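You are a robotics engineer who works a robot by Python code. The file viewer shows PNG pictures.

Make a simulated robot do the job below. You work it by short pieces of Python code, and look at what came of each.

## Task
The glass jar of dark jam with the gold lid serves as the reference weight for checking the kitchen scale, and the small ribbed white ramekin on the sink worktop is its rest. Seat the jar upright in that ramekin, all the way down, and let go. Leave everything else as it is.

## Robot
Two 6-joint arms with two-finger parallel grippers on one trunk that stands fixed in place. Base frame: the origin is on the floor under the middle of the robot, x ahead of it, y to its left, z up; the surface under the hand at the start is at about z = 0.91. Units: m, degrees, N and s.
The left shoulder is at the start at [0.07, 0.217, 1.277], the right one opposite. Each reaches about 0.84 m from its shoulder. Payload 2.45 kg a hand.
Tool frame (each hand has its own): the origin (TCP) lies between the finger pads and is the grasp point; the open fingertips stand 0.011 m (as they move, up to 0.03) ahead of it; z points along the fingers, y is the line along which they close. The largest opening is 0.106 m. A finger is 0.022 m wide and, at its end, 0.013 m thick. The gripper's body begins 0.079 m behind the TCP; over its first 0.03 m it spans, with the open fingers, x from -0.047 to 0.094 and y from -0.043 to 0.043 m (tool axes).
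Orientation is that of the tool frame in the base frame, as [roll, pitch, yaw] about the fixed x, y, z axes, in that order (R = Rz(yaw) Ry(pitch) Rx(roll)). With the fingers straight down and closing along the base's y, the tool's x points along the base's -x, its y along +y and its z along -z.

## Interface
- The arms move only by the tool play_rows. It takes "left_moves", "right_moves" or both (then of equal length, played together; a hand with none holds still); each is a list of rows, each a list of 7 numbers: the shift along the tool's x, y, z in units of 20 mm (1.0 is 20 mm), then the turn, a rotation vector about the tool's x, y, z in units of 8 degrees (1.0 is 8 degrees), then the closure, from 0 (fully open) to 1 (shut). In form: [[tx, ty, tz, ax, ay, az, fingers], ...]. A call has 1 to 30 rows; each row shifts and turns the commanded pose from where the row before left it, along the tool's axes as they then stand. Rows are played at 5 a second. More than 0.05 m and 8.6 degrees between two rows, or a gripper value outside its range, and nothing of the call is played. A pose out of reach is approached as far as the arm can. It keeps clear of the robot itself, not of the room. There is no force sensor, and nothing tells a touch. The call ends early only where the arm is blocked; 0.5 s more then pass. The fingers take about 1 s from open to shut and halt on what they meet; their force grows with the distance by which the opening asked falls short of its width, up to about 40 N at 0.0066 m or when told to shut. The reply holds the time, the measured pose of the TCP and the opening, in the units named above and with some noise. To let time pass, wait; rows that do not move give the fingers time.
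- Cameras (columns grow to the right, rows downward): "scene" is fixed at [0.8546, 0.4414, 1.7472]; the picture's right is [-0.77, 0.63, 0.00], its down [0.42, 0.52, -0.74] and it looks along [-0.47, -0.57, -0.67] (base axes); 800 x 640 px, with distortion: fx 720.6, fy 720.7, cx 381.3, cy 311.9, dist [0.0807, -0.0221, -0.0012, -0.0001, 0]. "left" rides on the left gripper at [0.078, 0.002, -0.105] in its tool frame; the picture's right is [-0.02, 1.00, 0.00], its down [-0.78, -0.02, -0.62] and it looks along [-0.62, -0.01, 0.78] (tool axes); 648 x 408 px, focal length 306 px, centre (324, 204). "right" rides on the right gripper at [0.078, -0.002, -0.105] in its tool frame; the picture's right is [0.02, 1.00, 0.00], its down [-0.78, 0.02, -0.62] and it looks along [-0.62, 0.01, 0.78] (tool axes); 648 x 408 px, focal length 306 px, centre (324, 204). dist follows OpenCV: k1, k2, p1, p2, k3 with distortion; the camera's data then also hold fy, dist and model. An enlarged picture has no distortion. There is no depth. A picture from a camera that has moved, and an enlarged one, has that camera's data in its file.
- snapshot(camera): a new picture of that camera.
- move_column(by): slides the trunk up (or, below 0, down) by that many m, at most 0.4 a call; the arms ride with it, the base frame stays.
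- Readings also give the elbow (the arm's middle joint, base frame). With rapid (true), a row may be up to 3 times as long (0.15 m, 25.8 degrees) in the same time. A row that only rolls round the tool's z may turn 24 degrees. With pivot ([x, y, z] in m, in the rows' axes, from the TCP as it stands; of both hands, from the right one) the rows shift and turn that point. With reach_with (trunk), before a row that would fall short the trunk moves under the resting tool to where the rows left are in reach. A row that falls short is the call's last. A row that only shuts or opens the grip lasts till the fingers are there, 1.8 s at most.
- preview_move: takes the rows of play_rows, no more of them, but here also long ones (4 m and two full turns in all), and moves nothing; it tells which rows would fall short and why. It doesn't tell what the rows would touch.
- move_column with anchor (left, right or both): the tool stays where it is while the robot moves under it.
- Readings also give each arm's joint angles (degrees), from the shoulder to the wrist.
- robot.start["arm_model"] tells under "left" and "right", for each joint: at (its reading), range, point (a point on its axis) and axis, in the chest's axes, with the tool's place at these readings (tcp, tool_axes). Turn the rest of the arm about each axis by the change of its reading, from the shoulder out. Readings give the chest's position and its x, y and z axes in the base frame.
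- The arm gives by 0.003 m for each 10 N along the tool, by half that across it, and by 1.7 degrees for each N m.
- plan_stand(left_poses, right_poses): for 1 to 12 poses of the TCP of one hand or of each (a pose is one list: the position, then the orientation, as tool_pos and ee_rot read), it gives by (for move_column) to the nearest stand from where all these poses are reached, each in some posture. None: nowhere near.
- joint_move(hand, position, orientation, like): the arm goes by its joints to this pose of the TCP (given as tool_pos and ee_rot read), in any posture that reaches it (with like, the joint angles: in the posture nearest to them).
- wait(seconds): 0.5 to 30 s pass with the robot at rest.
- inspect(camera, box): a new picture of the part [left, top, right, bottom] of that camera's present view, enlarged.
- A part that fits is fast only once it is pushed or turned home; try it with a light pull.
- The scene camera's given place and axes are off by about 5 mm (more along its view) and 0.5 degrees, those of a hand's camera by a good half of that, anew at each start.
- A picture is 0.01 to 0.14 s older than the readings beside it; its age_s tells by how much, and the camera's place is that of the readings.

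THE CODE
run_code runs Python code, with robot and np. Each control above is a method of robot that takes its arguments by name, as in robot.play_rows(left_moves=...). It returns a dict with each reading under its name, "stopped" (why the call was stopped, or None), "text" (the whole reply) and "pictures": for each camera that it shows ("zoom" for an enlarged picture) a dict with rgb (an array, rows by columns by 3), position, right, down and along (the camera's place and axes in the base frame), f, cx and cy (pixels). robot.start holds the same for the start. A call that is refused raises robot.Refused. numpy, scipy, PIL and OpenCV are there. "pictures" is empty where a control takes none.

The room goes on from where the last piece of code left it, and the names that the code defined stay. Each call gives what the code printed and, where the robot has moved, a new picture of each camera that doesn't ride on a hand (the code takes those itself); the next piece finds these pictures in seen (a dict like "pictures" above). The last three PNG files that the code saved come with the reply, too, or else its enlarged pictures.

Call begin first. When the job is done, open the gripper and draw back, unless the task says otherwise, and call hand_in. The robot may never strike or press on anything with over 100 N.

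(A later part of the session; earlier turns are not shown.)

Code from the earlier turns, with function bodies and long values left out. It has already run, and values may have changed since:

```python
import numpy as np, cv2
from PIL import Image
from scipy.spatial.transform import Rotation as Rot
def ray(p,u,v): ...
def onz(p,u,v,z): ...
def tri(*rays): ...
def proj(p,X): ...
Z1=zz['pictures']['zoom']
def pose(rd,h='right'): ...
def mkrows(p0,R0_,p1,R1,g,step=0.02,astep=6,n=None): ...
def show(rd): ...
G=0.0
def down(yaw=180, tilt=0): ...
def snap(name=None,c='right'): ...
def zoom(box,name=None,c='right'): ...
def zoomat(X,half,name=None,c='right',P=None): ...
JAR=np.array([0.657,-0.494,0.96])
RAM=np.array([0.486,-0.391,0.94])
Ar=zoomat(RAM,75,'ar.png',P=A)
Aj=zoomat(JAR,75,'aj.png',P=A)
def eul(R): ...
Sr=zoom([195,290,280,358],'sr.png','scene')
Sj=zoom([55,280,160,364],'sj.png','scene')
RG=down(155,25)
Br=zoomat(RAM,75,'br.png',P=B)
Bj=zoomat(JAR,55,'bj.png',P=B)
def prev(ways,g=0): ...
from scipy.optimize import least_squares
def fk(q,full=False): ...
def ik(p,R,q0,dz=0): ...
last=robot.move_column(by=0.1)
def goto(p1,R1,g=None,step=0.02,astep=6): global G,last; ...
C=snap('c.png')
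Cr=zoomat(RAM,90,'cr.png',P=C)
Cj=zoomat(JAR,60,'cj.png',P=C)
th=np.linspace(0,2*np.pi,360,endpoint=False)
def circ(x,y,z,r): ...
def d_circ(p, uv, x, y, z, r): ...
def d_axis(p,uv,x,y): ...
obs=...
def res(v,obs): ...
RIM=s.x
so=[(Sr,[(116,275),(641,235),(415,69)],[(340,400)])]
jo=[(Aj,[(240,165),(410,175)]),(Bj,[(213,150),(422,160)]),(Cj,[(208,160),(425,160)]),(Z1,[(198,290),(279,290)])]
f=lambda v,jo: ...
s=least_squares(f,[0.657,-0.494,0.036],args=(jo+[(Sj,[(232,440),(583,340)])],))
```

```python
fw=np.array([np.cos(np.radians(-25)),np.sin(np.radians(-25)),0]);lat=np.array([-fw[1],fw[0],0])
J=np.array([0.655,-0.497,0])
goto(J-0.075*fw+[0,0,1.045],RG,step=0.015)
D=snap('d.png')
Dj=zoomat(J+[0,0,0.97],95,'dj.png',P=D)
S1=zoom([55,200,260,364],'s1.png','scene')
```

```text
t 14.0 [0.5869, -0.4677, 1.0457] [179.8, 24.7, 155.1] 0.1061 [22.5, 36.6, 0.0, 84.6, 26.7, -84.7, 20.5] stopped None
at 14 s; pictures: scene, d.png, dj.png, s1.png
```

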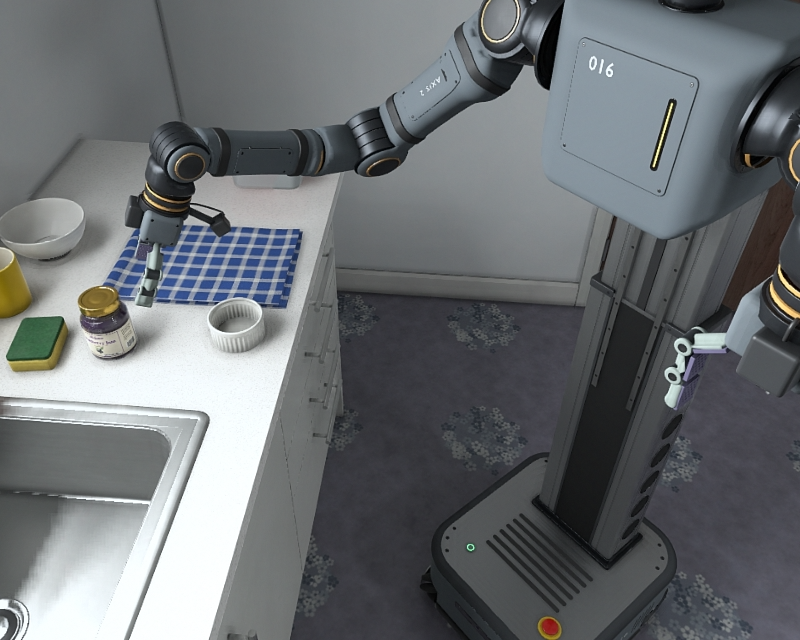

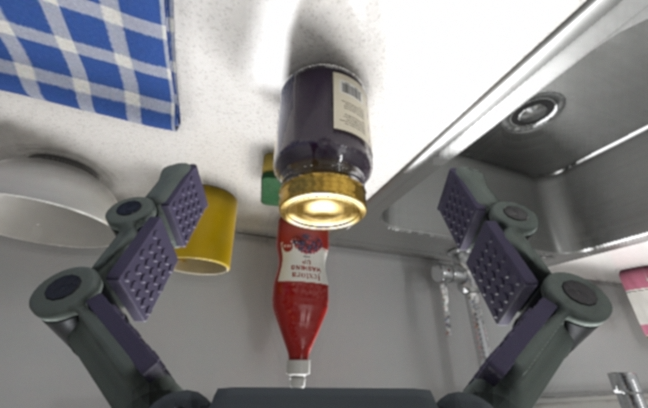

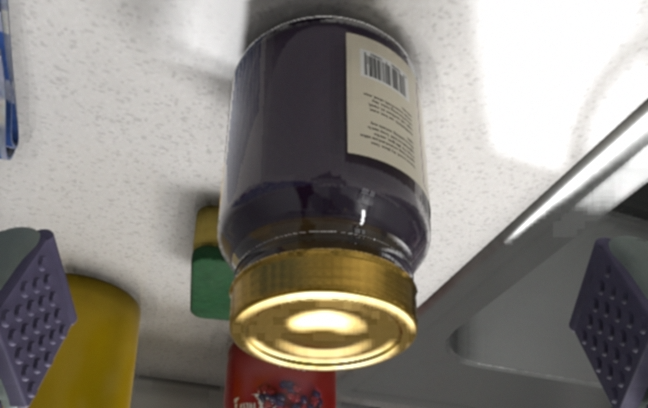

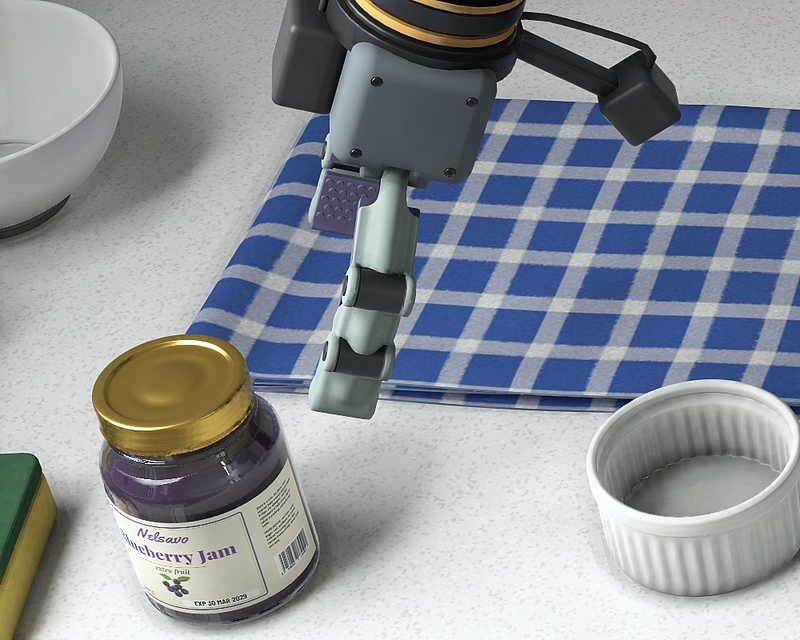

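```python
# pad corners in tool frame
pD,RD=pose(last)
def totool(p,uv,yy):
    o,d=ray(p,*uv);o=RD.inv().apply(o-pD);d=RD.inv().apply(d);return o+d*(yy-o[1])/d[1]
for uv in [(451,168),(478,207),(462,250),(438,208)]: print('R',totool(D,uv,0.053).round(4))
for uv in [(195,165),(169,207),(185,247),(207,203)]: print('L',totool(D,uv,-0.053).round(4))
# lid fit: top edge and bottom edge
top=[(Dj,[(230,325),(417,330),(322,369)]),(Cj,[(208,372),(402,378),(305,407)]),(Bj,[(193,362),(382,373),(295,407)]),(Aj,[(202,312),(364,325),(295,370)])]
bot=[(Dj,[(322,248)]),(Cj,[(307,308)]),(Bj,[(295,291)]),(Aj,[(285,246)])]
def f(v):
    x,y,zt,zb,r=v
    return np.array([d_circ(p,uv,x,y,zt-0.0015,r-0.0015)-0.0015 for p,l in top for uv in l]+[d_circ(p,uv,x,y,zb,r) for p,l in bot for uv in l])*1000
s=least_squares(f,[0.655,-0.497,1.016,1.0,0.03],diff_step=1e-4,x_scale=0.001);print('lid',s.x.round(4),s.fun.round(1));LID=s.x
jo2=jo+[(Dj,[(226,160),(424,160)])]
f=lambda v,jo:np.array([d_axis(p,uv,v[0],v[1])-v[2] for p,l in jo for uv in l])*1000
s=least_squares(f,[0.657,-0.494,0.036],args=(jo2,));print('jar',s.x.round(4),s.fun.round(1))
def prof(p,uv,x,y):
    o,d=ray(p,*uv);t=((np.array([x,y])-o[:2])@d[:2])/(d[:2]@d[:2]);P=o+t*d
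    return round(np.hypot(P[0]-x,P[1]-y),4),round(P[2],4)
for uv in [(217,75),(210,140),(198,260),(203,285),(212,305),(208,335),(208,372),(424,100),(423,275),(413,300),(402,325),(402,345),(402,380)]: print(uv,prof(Cj,uv,*LID[:2]))
for p,uv in [(Dj,(325,15)),(Cj,(320,31)),(Bj,(322,40)),(Aj,(335,74))]:
    print('base z',least_squares(lambda v:d_circ(p,uv,LID[0],LID[1],v[0],0.033)*1000,[0.91],diff_step=1e-4).x)
```

```text
R [0.0116 0.053  0.0028]
R [ 0.0129  0.053  -0.0243]
R [-0.0066  0.053  -0.0257]
R [-0.0095  0.053   0.0027]
L [ 0.009  -0.053   0.0055]
L [ 0.0088 -0.053  -0.022 ]
L [-0.0118 -0.053  -0.0215]
L [-0.0123 -0.053   0.0069]
lid [ 0.6545 -0.4971  1.0208  1.0067  0.0294] [ 0.1 -0.1  0.1  0.3  0.1 -0.4  0.6 -1.   0.1 -1.   0.8  0.6 -0.4  0.5
  0.2 -0.3]
jar [ 0.652  -0.4958  0.0354] [-0.8  0.3  1.4 -0.3  0.2  1.  -0.3 -0.1 -0.4 -0.8]
(217, 75) (np.float64(0.036), np.float64(0.9145))
(210, 140) (np.float64(0.0361), np.float64(0.94))
(198, 260) (np.float64(0.0359), np.float64(0.983))
(203, 285) (np.float64(0.0336), np.float64(0.9911))
(212, 305) (np.float64(0.0303), np.float64(0.9972))
(208, 335) (np.float64(0.0306), np.float64(1.0069))
(208, 372) (np.float64(0.0296), np.float64(1.0184))
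(424, 100) (np.float64(0.0363), np.float64(0.9199))
(423, 275) (np.float64(0.0358), np.float64(0.9849))
(413, 300) (np.float64(0.0326), np.float64(0.9932))
(402, 325) (np.float64(0.0292), np.float64(1.0013))
(402, 345) (np.float64(0.0293), np.float64(1.0078))
(402, 380) (np.float64(0.0294), np.float64(1.0189))
base z [0.91508235]
base z [0.91343384]
base z [0.91427974]
base z [0.91567341]
at 14 s; pictures: none, as the robot has not moved
```

```python
last=robot.play_rows(right_moves=[[0,0,0,0,0,0,0.32]]*3);show(last)
E=snap('e.png')
Ez=zoom([200,100,460,270],'ez.png')
fl=[(Cr,[(172,50),(215,122),(310,163),(400,135),(458,50)]),(Br,[(195,180),(240,243),(315,270),(390,245),(435,188)]),(Ar,[(200,175),(235,252),(315,286),(395,255),(430,180)])]
f=lambda v:np.array([d_circ(p,uv,RIM[0],RIM[1],v[0],v[1]) for p,l in fl for uv in l])*1000
s=least_squares(f,[0.92,0.037],diff_step=1e-4,x_scale=0.001);print('floor',s.x.round(4),s.fun.round(1))
fl=[(Sr,[(205,362),(240,322),(320,272),(420,249),(510,258),(578,290)])]
f=lambda v:np.array([d_circ(p,uv,0.4903,-0.377,v[0],v[1]) for p,l in fl for uv in l])*1000
s=least_squares(f,[0.92,0.037],diff_step=1e-4,x_scale=0.001);print('floor scene',s.x.round(4),s.fun.round(1))
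fl=[(Sr,[(200,525),(290,580),(390,590),(500,567),(600,510),(648,440)])]
s=least_squares(f,[0.91,0.04],diff_step=1e-4,x_scale=0.001);print('base scene',s.x.round(4),s.fun.round(1))
last=robot.play_rows(right_moves=[[0,0,0,0,0,0,0.0]]*2);show(last)
```

```text
t 15.2 [0.5864, -0.4679, 1.0458] [179.9, 25.3, 155.2] 0.0721 [22.0, 36.7, 0.0, 85.0, 26.5, -84.3, 20.7] stopped None
floor [0.9208 0.0388] [-0.1 -0.3 -0.4 -0.9 -0.   0.2  0.1  0.8 -0.7 -0.5 -0.4 -0.3  0.9  1.3
  0.3]
floor scene [0.9231 0.0378] [ 0.1 -0.3 -0.1  0.2  0.1  0. ]
base scene [0.9171 0.0425] [-0.2  0.2 -0.  -0.2  0.2  0.1]
t 16.4 [0.5871, -0.4665, 1.0455] [-180.0, 25.3, 155.2] 0.106 [22.0, 36.7, 0.0, 85.2, 26.5, -84.4, 20.7] stopped None
at 16 s; pictures: scene, e.png, ez.png
```

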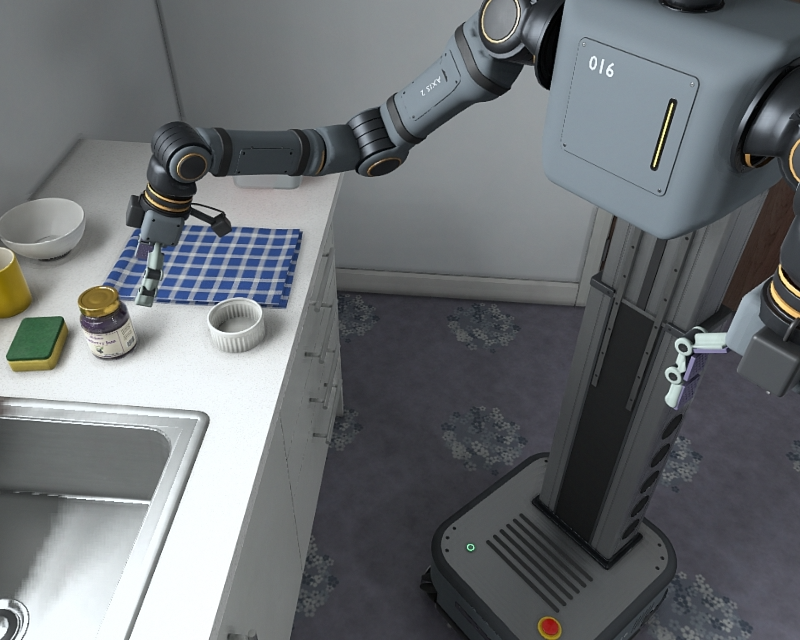

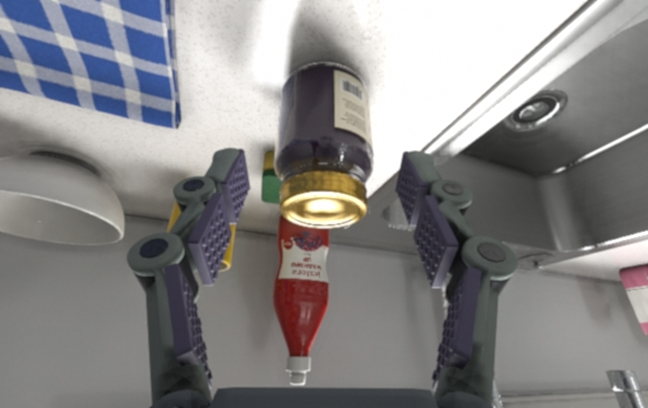

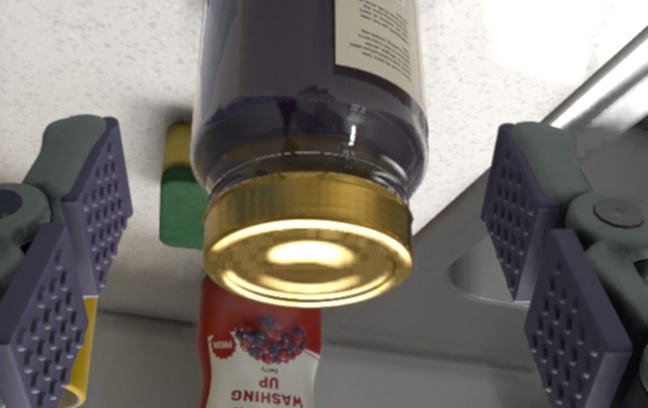

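```python
pD=np.array([0.5864,-0.4679,1.0458]);RD=Rot.from_euler('xyz',[179.9,25.3,155.2],degrees=True)
Rr=[(500,125),(537,207),(515,298),(482,215)];Ll=[(117,120),(78,203),(98,295),(132,210)]
for a,b in zip(Rr,Ll):
    print(totool(Ez,a,0.036).round(4),totool(Ez,b,-0.036).round(4))
```

```text
[0.0097 0.036  0.0207] [ 0.0112 -0.036   0.017 ]
[ 0.0107  0.036  -0.0079] [ 0.0121 -0.036  -0.0112]
[-0.0083  0.036  -0.0086] [-0.007 -0.036 -0.011]
[-0.0113  0.036   0.0205] [-0.0094 -0.036   0.0174]
at 16 s; pictures: none, as the robot has not moved
```

```python
J=np.array([0.654,-0.497,0])
PG=J-0.0055*fw+[0,0,0.990]
zt=RG.apply([0,0,1])
goto(PG-0.05*zt,RG,step=0.012)
goto(PG-0.02*zt,RG,step=0.008)
F0=snap('f0.png')
goto(PG,RG,step=0.006)
F=snap('f.png')
S2=zoom([40,230,220,374],'s2.png','scene')
```

```text
t 17.7 [0.6311, -0.4861, 1.0337] [179.9, 24.7, 154.8] 0.106 [33.4, 31.3, 0.0, 68.1, 20.9, -79.9, 13.5] stopped None
t 18.9 [0.6395, -0.4922, 1.0092] [179.9, 25.0, 155.0] 0.106 [35.1, 29.6, 0.0, 61.4, 19.4, -74.8, 11.4] stopped None
t 20.2 [0.6499, -0.494, 0.9896] [-179.9, 25.3, 155.3] 0.106 [37.7, 27.9, 0.0, 54.5, 17.7, -70.2, 9.4] stopped None
at 20 s; pictures: scene, f0.png, f.png, s2.png
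```

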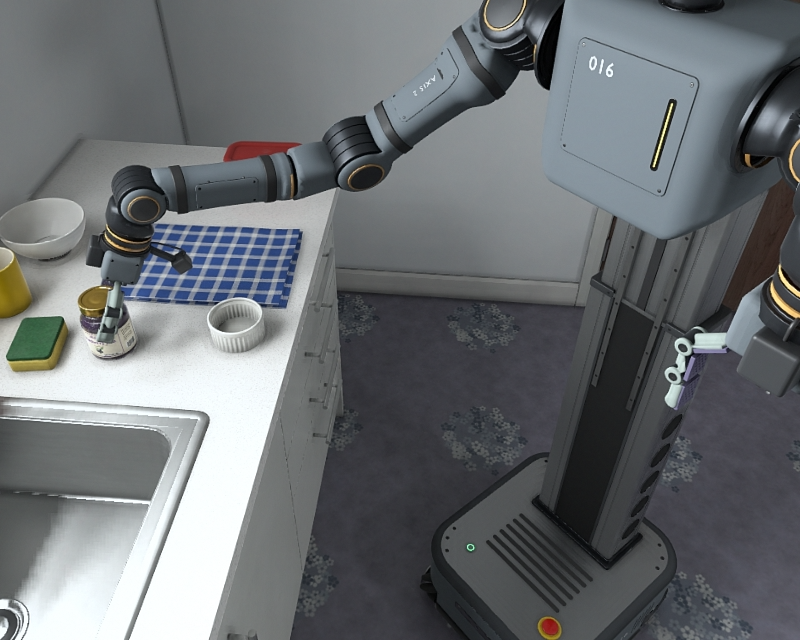

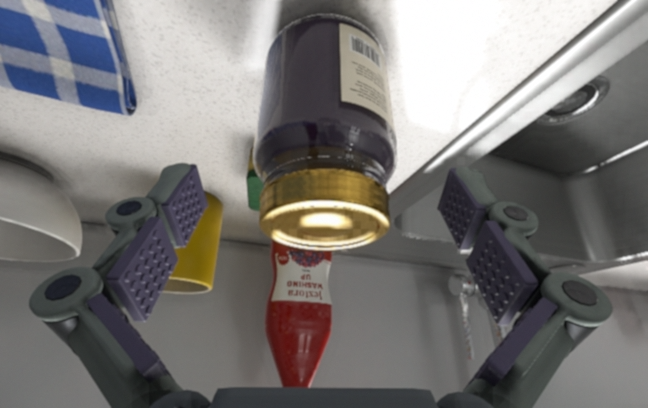

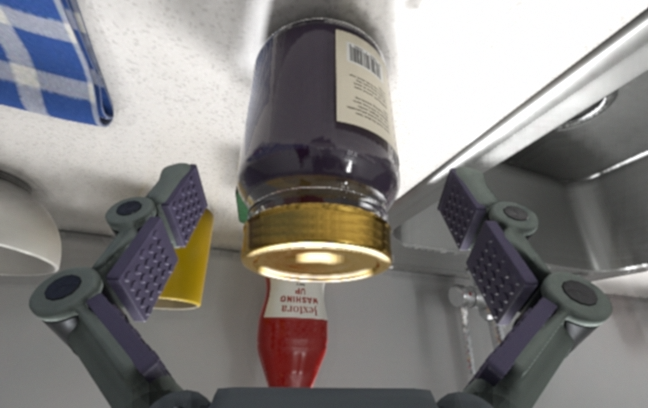

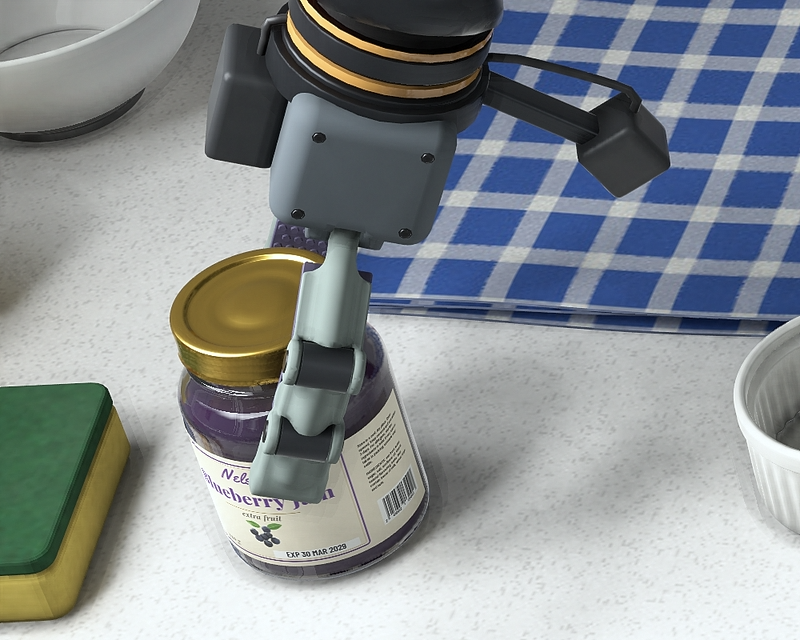

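```python
pF,RF=pose(last)
def fwoff(p,uv,X):
    o,d=ray(p,*uv);t=((X-o)@lat)/(d@lat);P=o+t*d-X
    return round(P@fw,4),round(P[2],4)
tip=pF+RF.apply([0,0.060,0.011])
print('tip',fwoff(S2,(287,497),tip), 'S1 tip',fwoff(S1,(342,413),np.array([0.5869,-0.4677,1.0457])+RG.apply([0,0.06,0.011])))
print('lid',fwoff(Sj,(328,138),J+[0,0,1.02]))
print('ram',fwoff(Sr,(378,243),np.array([RIM[0],RIM[1],0.9596])))
top2=top+[(F0,[(260,222),(390,226),(325,250)]),(F,[(242,258),(392,264),(317,281)])]
bot2=bot+[(F0,[(325,167)]),(F,[(318,202)])]
def f(v):
    x,y,zt,zb,r=v
    return np.array([d_circ(p,uv,x,y,zt-0.0015,r-0.0015)-0.0015 for p,l in top2 for uv in l]+[d_circ(p,uv,x,y,zb,r) for p,l in bot2 for uv in l])*1000
s=least_squares(f,[0.655,-0.497,1.016,1.0,0.03],diff_step=1e-4,x_scale=0.001);print('lid',s.x.round(4),s.fun.round(1))
print('jar in tool',RF.inv().apply(np.r_[s.x[:2],0.9765]-pF).round(4))
```

```text
tip (np.float64(-0.0013), np.float64(-0.0113)) S1 tip (np.float64(-0.0016), np.float64(-0.0111))
lid (np.float64(0.0002), np.float64(-0.0139))
ram (np.float64(-0.0017), np.float64(-0.016))
lid [ 0.6538 -0.4972  1.0205  1.0066  0.0294] [-0.4  0.3  0.5 -0.3  0.4  0.   0.3 -0.7  0.5 -1.2  0.9  1.2  0.9 -0.9
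 -1.2  0.6 -0.5 -0.2 -0.9  0.1 -0.3 -0.9  2.3 -0.3]
jar in tool [ 0.0012 -0.0012  0.0139]
at 20 s; pictures: none, as the robot has not moved
```

```python
last=robot.play_rows(right_moves=[[0,-0.07,0,0,0,0,0.0],[0,0,0,0,0,0,0.15],[0,0,0,0,0,0,0.26]]);show(last)
H0=snap('h0.png')
last=robot.play_rows(right_moves=[[0,0,0,0,0,0,g] for g in [0.30,0.33,0.36,0.40,0.45,0.45]]);show(last);G=0.45
H=snap('h.png');HG=last
S3=zoom([40,230,220,374],'s3.png','scene')
```

```text
t 21.8 [0.649, -0.4961, 0.9899] [-179.9, 25.1, 154.8] 0.0789 [37.8, 28.0, 0.0, 54.2, 17.6, -70.2, 9.8] stopped None
t 23.6 [0.6494, -0.4956, 0.99] [-179.8, 25.0, 154.9] 0.0713 [38.0, 27.9, 0.0, 53.9, 17.5, -70.3, 9.7] stopped None
at 24 s; pictures: scene, h0.png, h.png, s3.png
```

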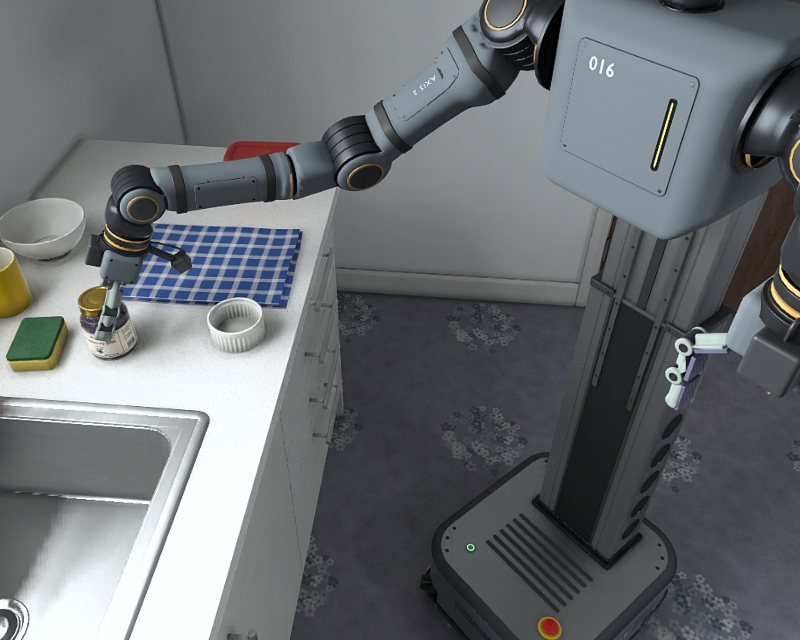

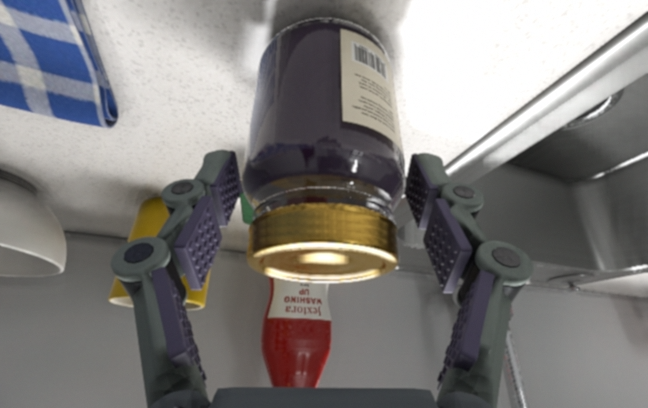

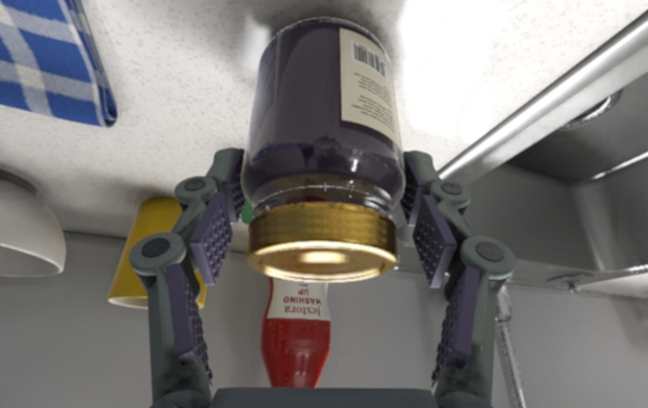

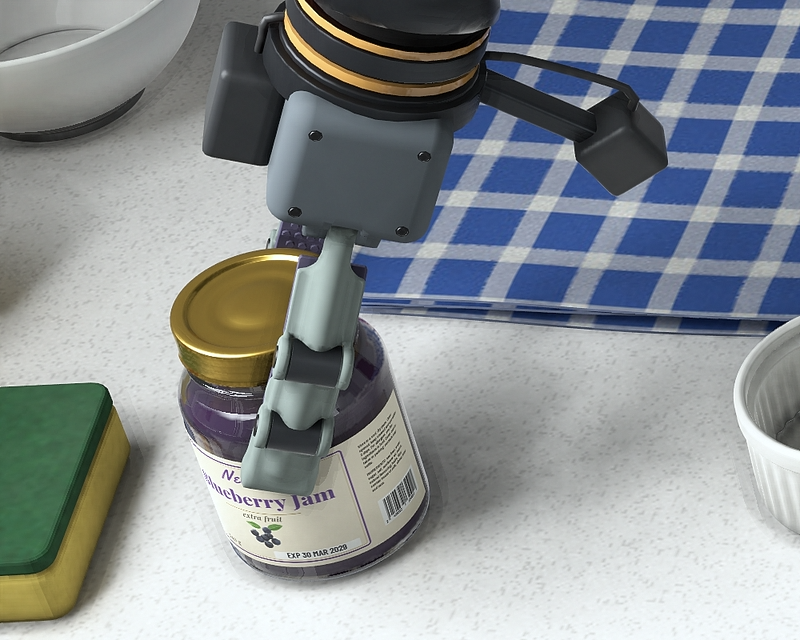

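```python
pG,RGm=pose(HG)
Hz=zoom([180,0,500,200])
goto(pG+[0,0,0.015],RGm,step=0.004)
I0=snap('i0.png')
goto(pG+[0,0,0.075]-0.01*fw,RGm,step=0.01)
I=snap('i.png')
S4=zoom([30,190,210,334],'s4.png','scene')
```

```text
t 25.6 [0.6474, -0.4957, 1.0035] [-179.8, 24.9, 155.0] 0.0713 [37.6, 28.6, 0.0, 57.2, 18.0, -73.2, 10.4] stopped None
t 27.3 [0.6408, -0.4899, 1.0663] [179.7, 25.2, 154.7] 0.0713 [37.2, 31.6, 0.0, 68.0, 20.6, -83.0, 12.8] stopped None
at 27 s; pictures: scene, i0.png, i.png, s4.png
```

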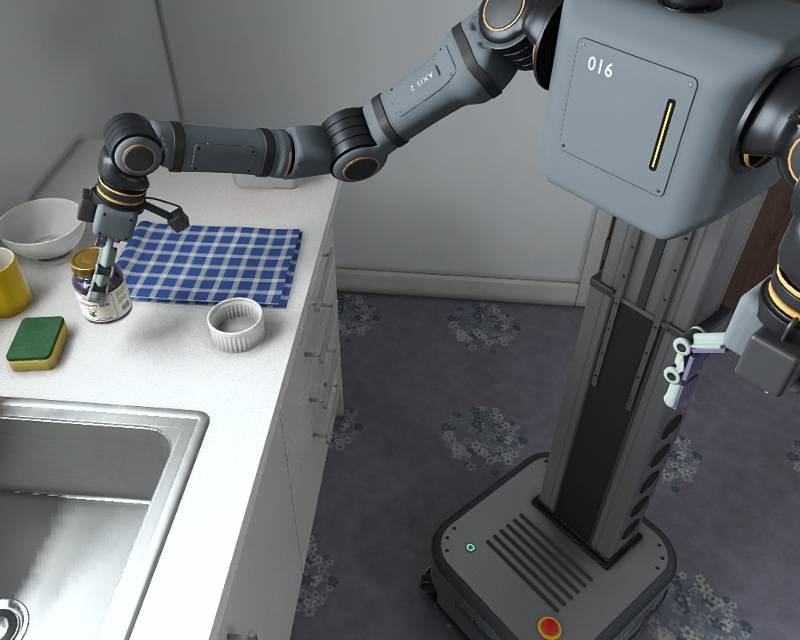

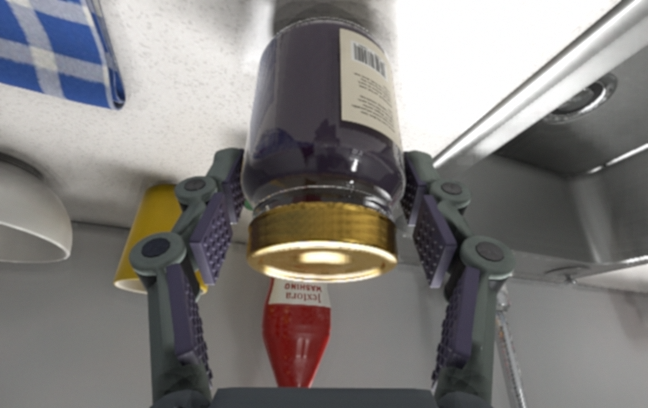

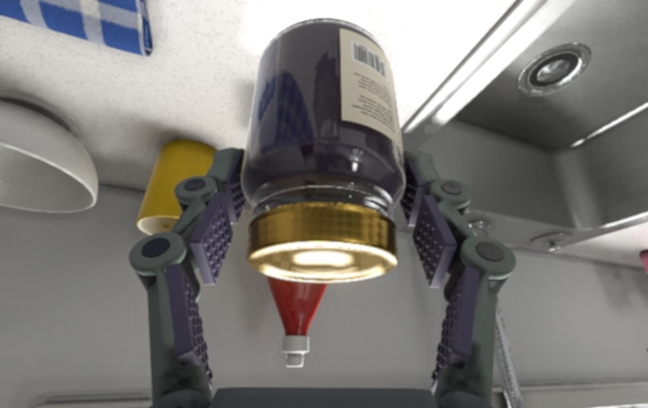

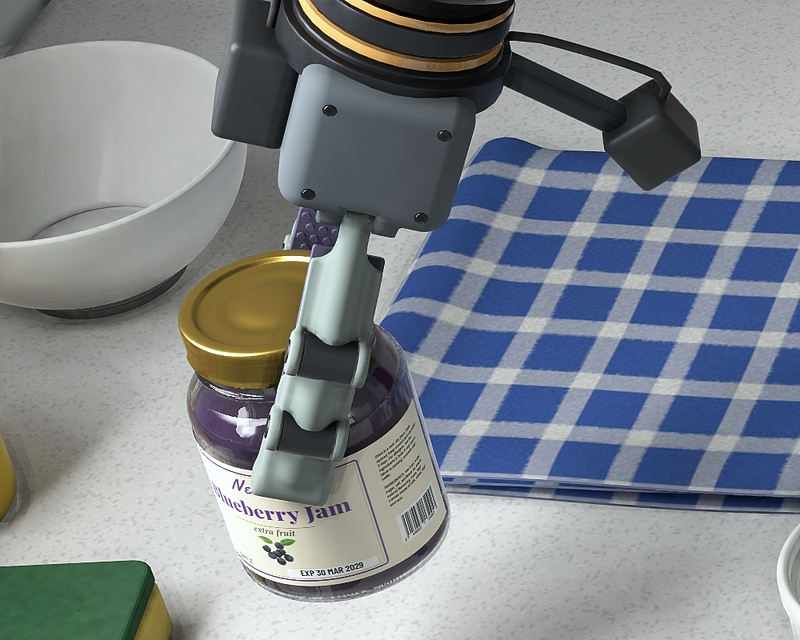

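```python
T=np.array([0.4798,-0.3921,0])
goto(T+[0,0,1.066],RGm,step=0.01)
goto(T+[0,0,1.048],RGm,step=0.005)
last=robot.wait(seconds=0.6);show(last)
K=snap('k.png')
Kz=zoom([180,0,470,182],'kz.png')
S5=zoom([170,240,310,360],'s5.png','scene')
```

```text
t 32.1 [0.4801, -0.3921, 1.0669] [-179.8, 25.1, 155.0] 0.0713 [-1.5, 52.8, 0.0, 118.5, 36.9, -88.3, 46.1] stopped None
t 33.4 [0.4802, -0.3918, 1.0464] [-179.7, 25.1, 154.9] 0.0713 [-2.7, 49.3, 0.0, 116.9, 33.5, -86.9, 44.1] stopped None
t 34.0 [0.4802, -0.3918, 1.0465] [-179.7, 25.1, 154.9] 0.0713 [-2.7, 49.3, 0.0, 116.9, 33.5, -87.0, 44.1] stopped None
at 34 s; pictures: scene, k.png, kz.png, s5.png
```

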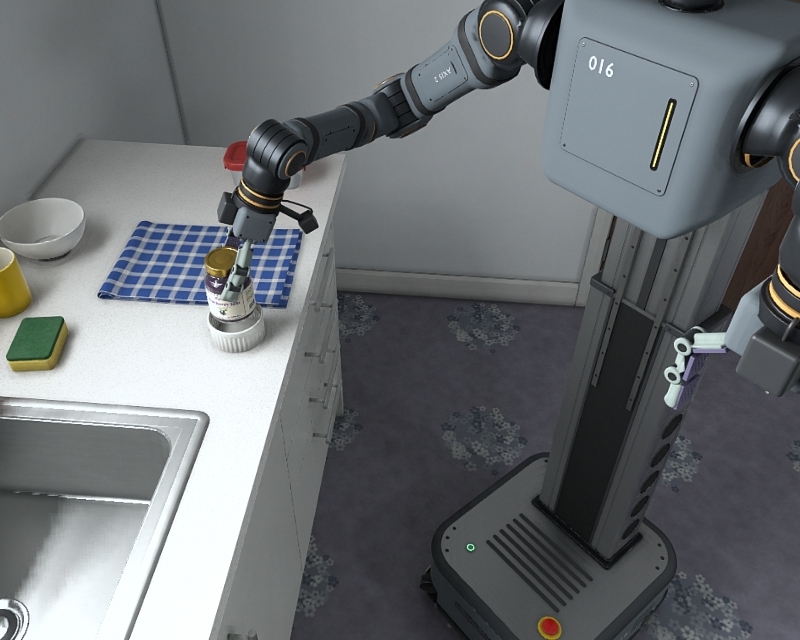

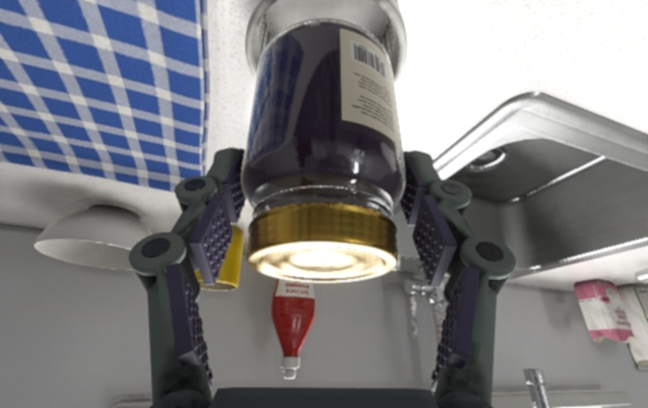

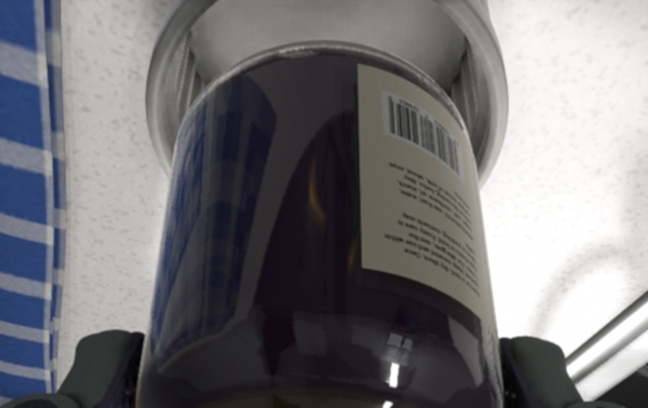

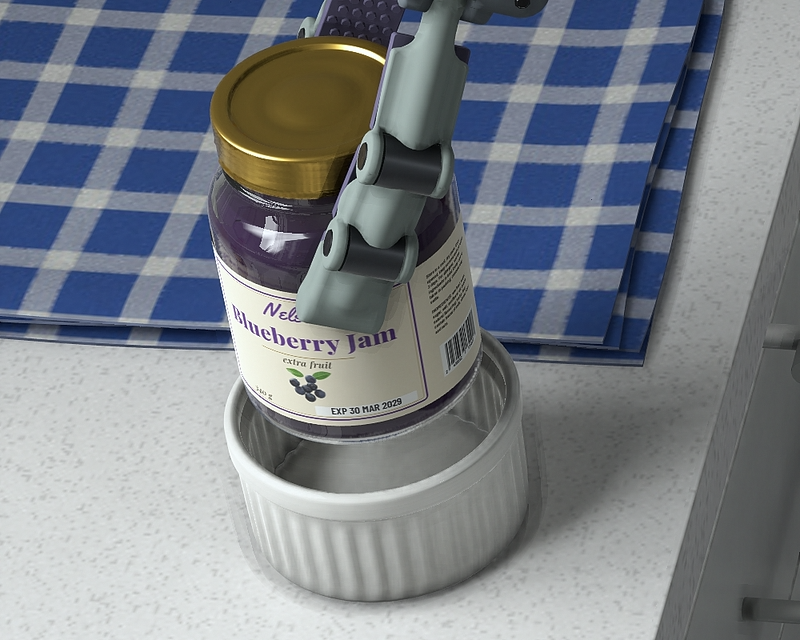

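```python
def rect(p,X,z0=0.86,z1=1.06,w=0.06,res=0.00025):
    # image on the vertical plane through X that faces the camera
    o=np.array(p['position']);n=X-o;n[2]=0;n/=np.linalg.norm(n);s=np.array([n[1],-n[0],0])
    a=np.arange(-w,w+1e-9,res);zz=np.arange(z1,z0,-res)
    Aa,Zz=np.meshgrid(a,zz)
    P=np.array([X[0],X[1],0])+Aa[...,None]*s+Zz[...,None]*np.array([0,0,1])
    uv=proj(p,P.reshape(-1,3)).reshape(*Aa.shape,2).astype(np.float32)
    return cv2.remap(p['rgb'],uv[...,0],uv[...,1],cv2.INTER_CUBIC),s,a,zz
RC=np.array([RIM[0],RIM[1],0.96])
def az(p,uv,X=RC):
    o,d=ray(p,*uv);n=X-o;n[2]=0;L=np.linalg.norm(n);n/=L;s=np.array([n[1],-n[0],0])
    return round(L*(d@s)/(d@n)*1000,1)
im1,s1,a,zz=rect(S5,RC);im2,s2,_,_=rect(Kz,RC)
print(s1,s2)
Image.fromarray(np.hstack([im1,im2])).save('rect.png')
print('scene jar',[az(S5,uv) for uv in [(214,245),(235,350),(466,235),(481,335)]],'ram',[az(S5,uv) for uv in [(224,425),(521,385)]])
print('hand jar',[az(Kz,uv) for uv in [(170,185),(150,330),(480,185),(497,330)]],'ram',[az(Kz,uv) for uv in [(146,95),(509,90)]])
```

```text
[-0.91447931  0.40463267  0.        ] [-0.42039082 -0.90734313  0.        ]
scene jar [np.float64(-35.2), np.float64(-35.6), np.float64(37.8), np.float64(37.6)] ram [np.float64(-43.5), np.float64(47.5)]
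hand jar [np.float64(37.8), np.float64(37.0), np.float64(-38.6), np.float64(-38.4)] ram [np.float64(48.0), np.float64(-49.7)]
at 34 s; pictures: rect.png
```

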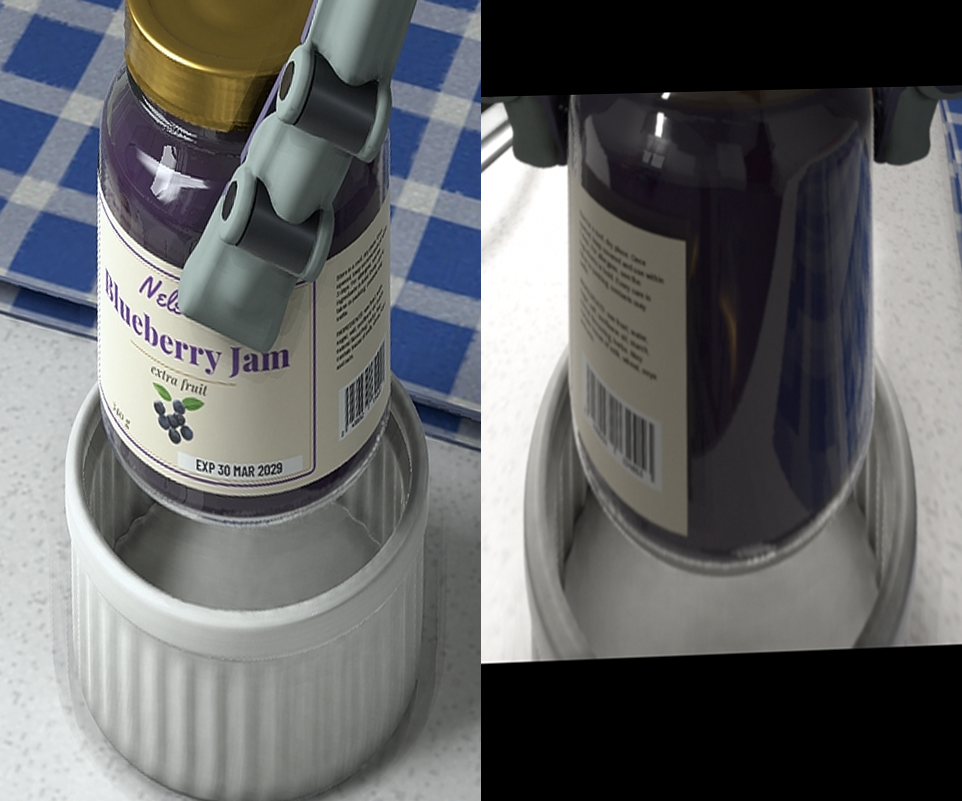

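```python
T=np.array([0.4795,-0.3914,0])
goto(T+[0,0,1.040],RGm,step=0.003)
goto(T+[0,0,1.026],RGm,step=0.003)
def check(name='rect.png'):
    global Kz,S5
    Kz=zoom([170,0,490,200],'kz.png')
    S5=zoom([170,240,310,360],'s5.png','scene')
    im1,s1,a,zz=rect(S5,RC);im2,s2,_,_=rect(Kz,RC)
    Image.fromarray(np.hstack([im1,im2])).save(name)
check()
```

```text
t 34.9 [0.4796, -0.3915, 1.0415] [-179.7, 25.1, 154.9] 0.0713 [-3.4, 49.0, 0.0, 116.8, 32.9, -86.3, 44.0] stopped None
t 36.5 [0.4796, -0.394, 1.0263] [-179.6, 24.7, 155.0] 0.0713 [-4.1, 46.9, 0.0, 115.2, 31.1, -84.9, 42.5] stopped None
at 37 s; pictures: scene, kz.png, s5.png, rect.png
```

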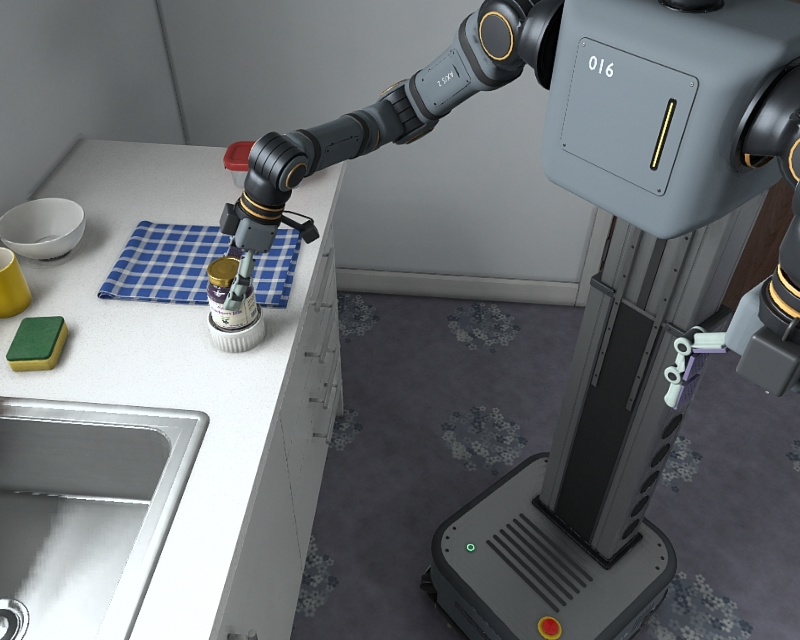

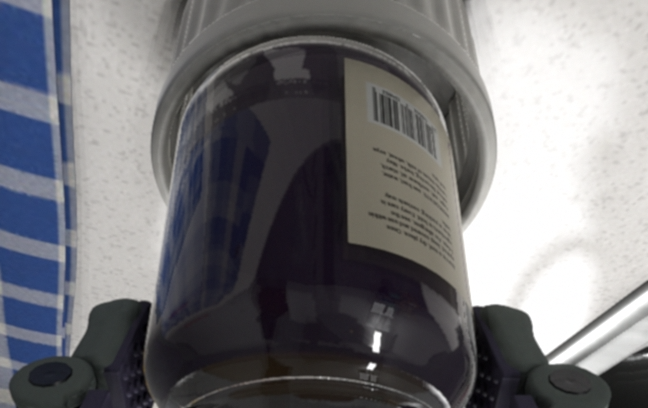

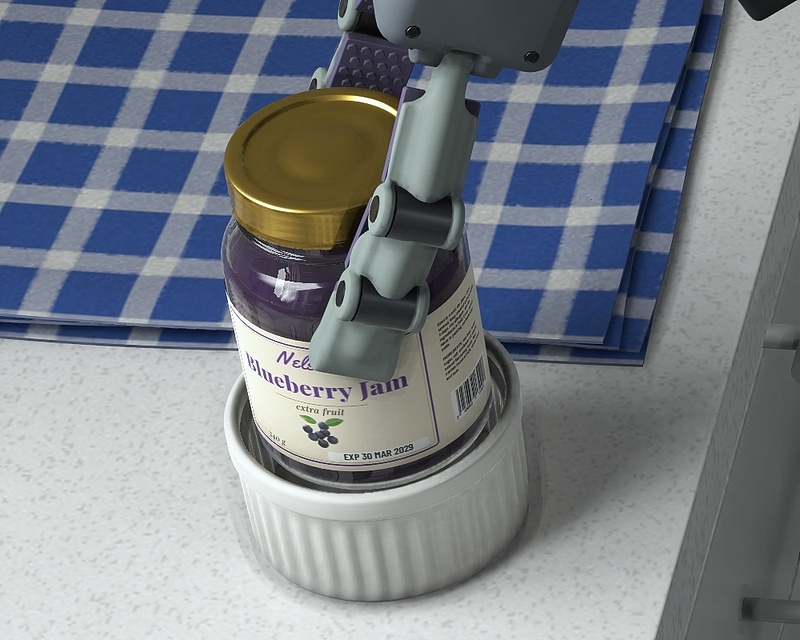

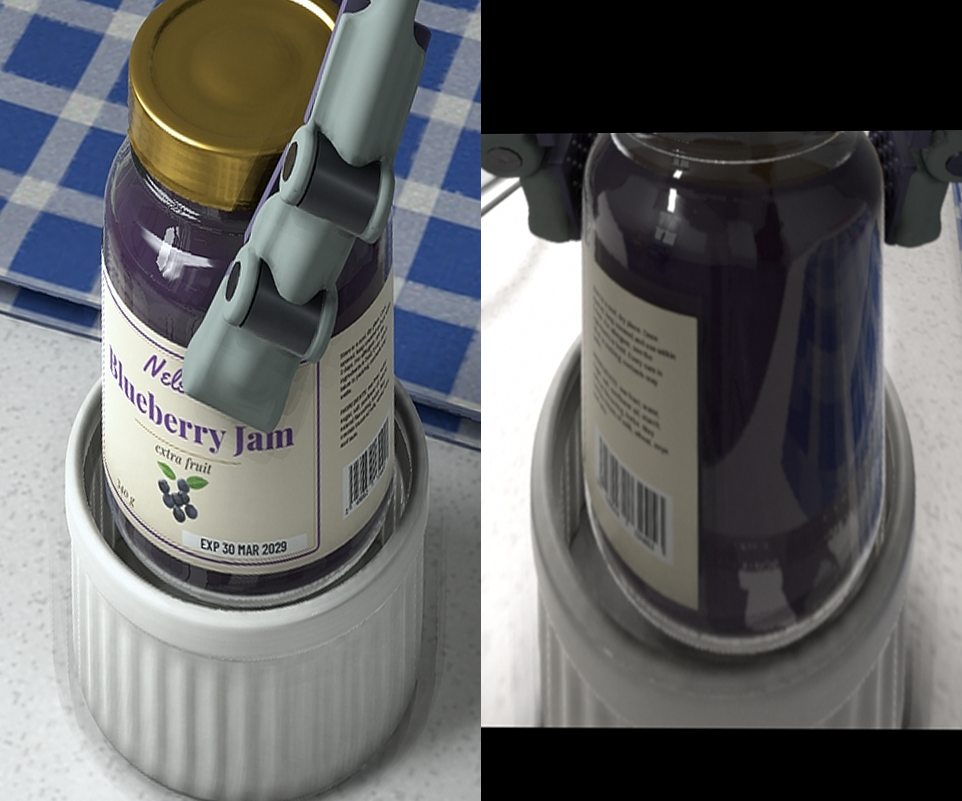

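```python
T=np.array([0.4803,-0.3920,0])
goto(T+[0,0,1.022],RGm,step=0.002)
goto(T+[0,0,1.008],RGm,step=0.003)
check()
```

```text
t 37.5 [0.4796, -0.3906, 1.0217] [-179.5, 24.9, 154.9] 0.0713 [-4.1, 45.3, 0.0, 114.8, 29.7, -84.9, 41.8] stopped None
t 38.8 [0.4812, -0.3931, 1.0076] [179.8, 24.8, 154.8] 0.0713 [-4.6, 43.7, 0.0, 113.2, 28.6, -83.0, 40.7] stopped None
at 39 s; pictures: scene, kz.png, s5.png, rect.png
```

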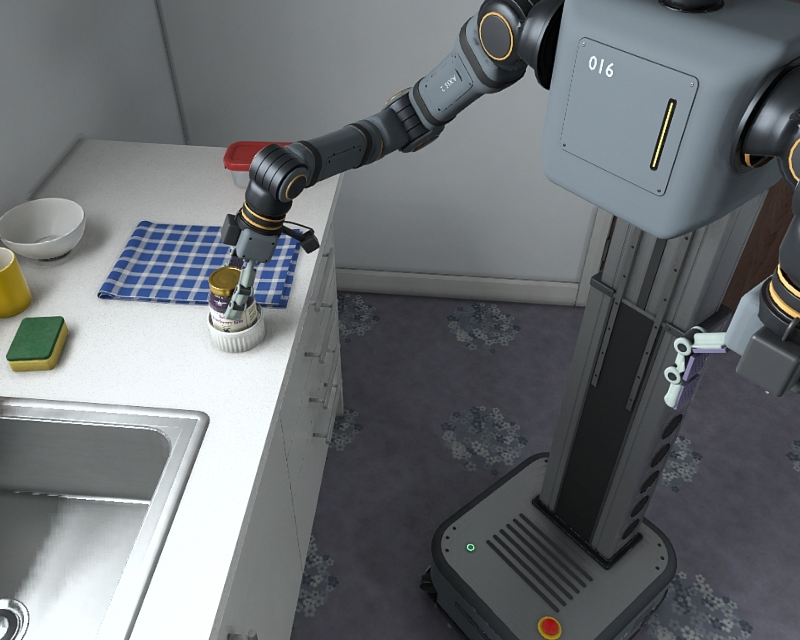

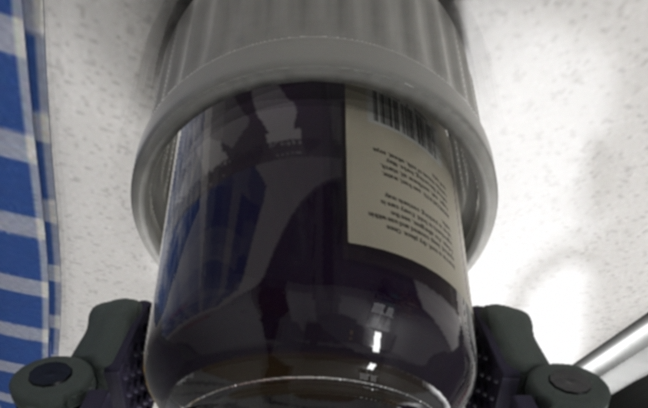

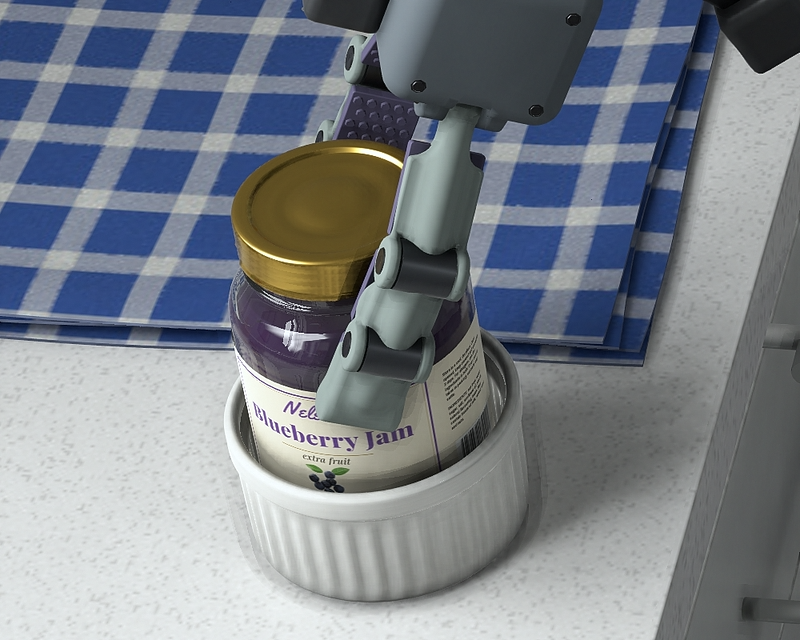

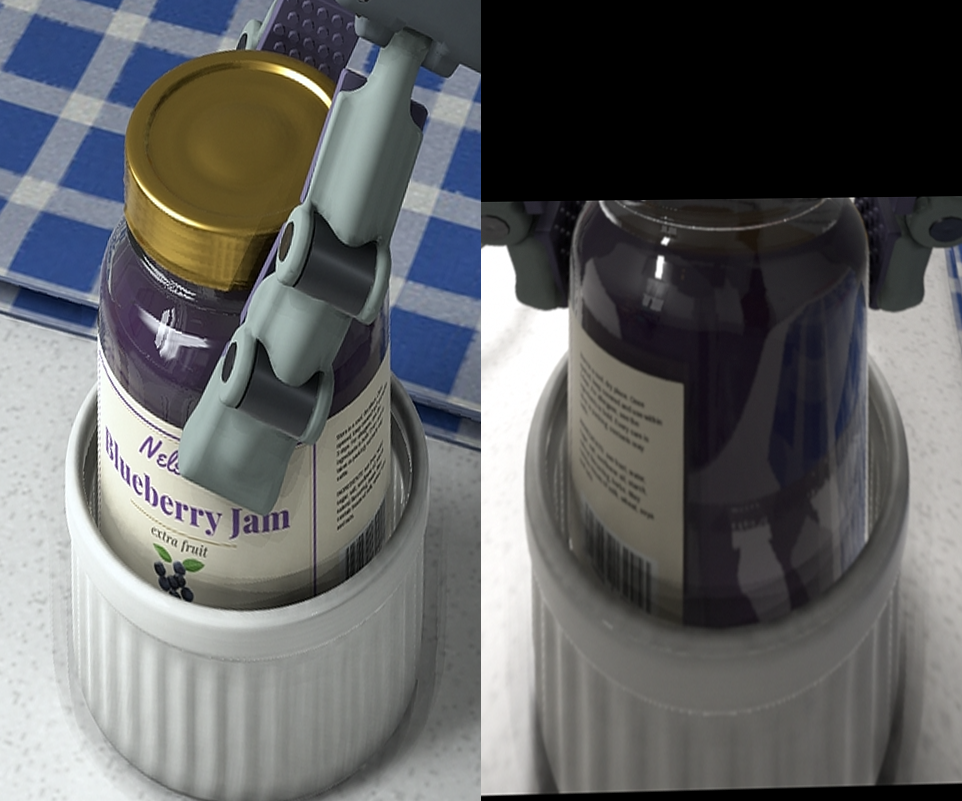

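```python
def step(dp,n=1,g=None):
    global last
    p0,Ra=pose(last);t=Ra.inv().apply(np.array(dp)/n)/0.02
    last=robot.play_rows(right_moves=[[*map(float,t),0,0,0,G if g is None else g]]*n);show(last)
step([-0.0006,0.0003,-0.007],3)
for i in range(3):
    step([0,0,-0.002],2)
check()
```

```text
t 39.9 [0.4793, -0.3934, 1.0014] [179.8, 24.8, 154.7] 0.0713 [-5.2, 43.1, 0.0, 112.7, 27.9, -82.2, 40.3] stopped None
t 40.6 [0.4786, -0.3912, 0.9991] [179.9, 24.8, 154.7] 0.0713 [-5.2, 42.5, 0.0, 112.6, 27.4, -82.2, 40.1] stopped None
t 41.5 [0.4797, -0.3915, 0.9986] [-180.0, 24.9, 154.8] 0.0713 [-5.1, 42.1, 0.0, 112.3, 26.9, -82.1, 39.7] stopped None
t 42.1 [0.4796, -0.3913, 0.9985] [-179.9, 25.0, 154.9] 0.0713 [-5.1, 42.0, 0.0, 112.1, 26.8, -81.9, 39.6] stopped None
at 42 s; pictures: scene, kz.png, s5.png, rect.png
```

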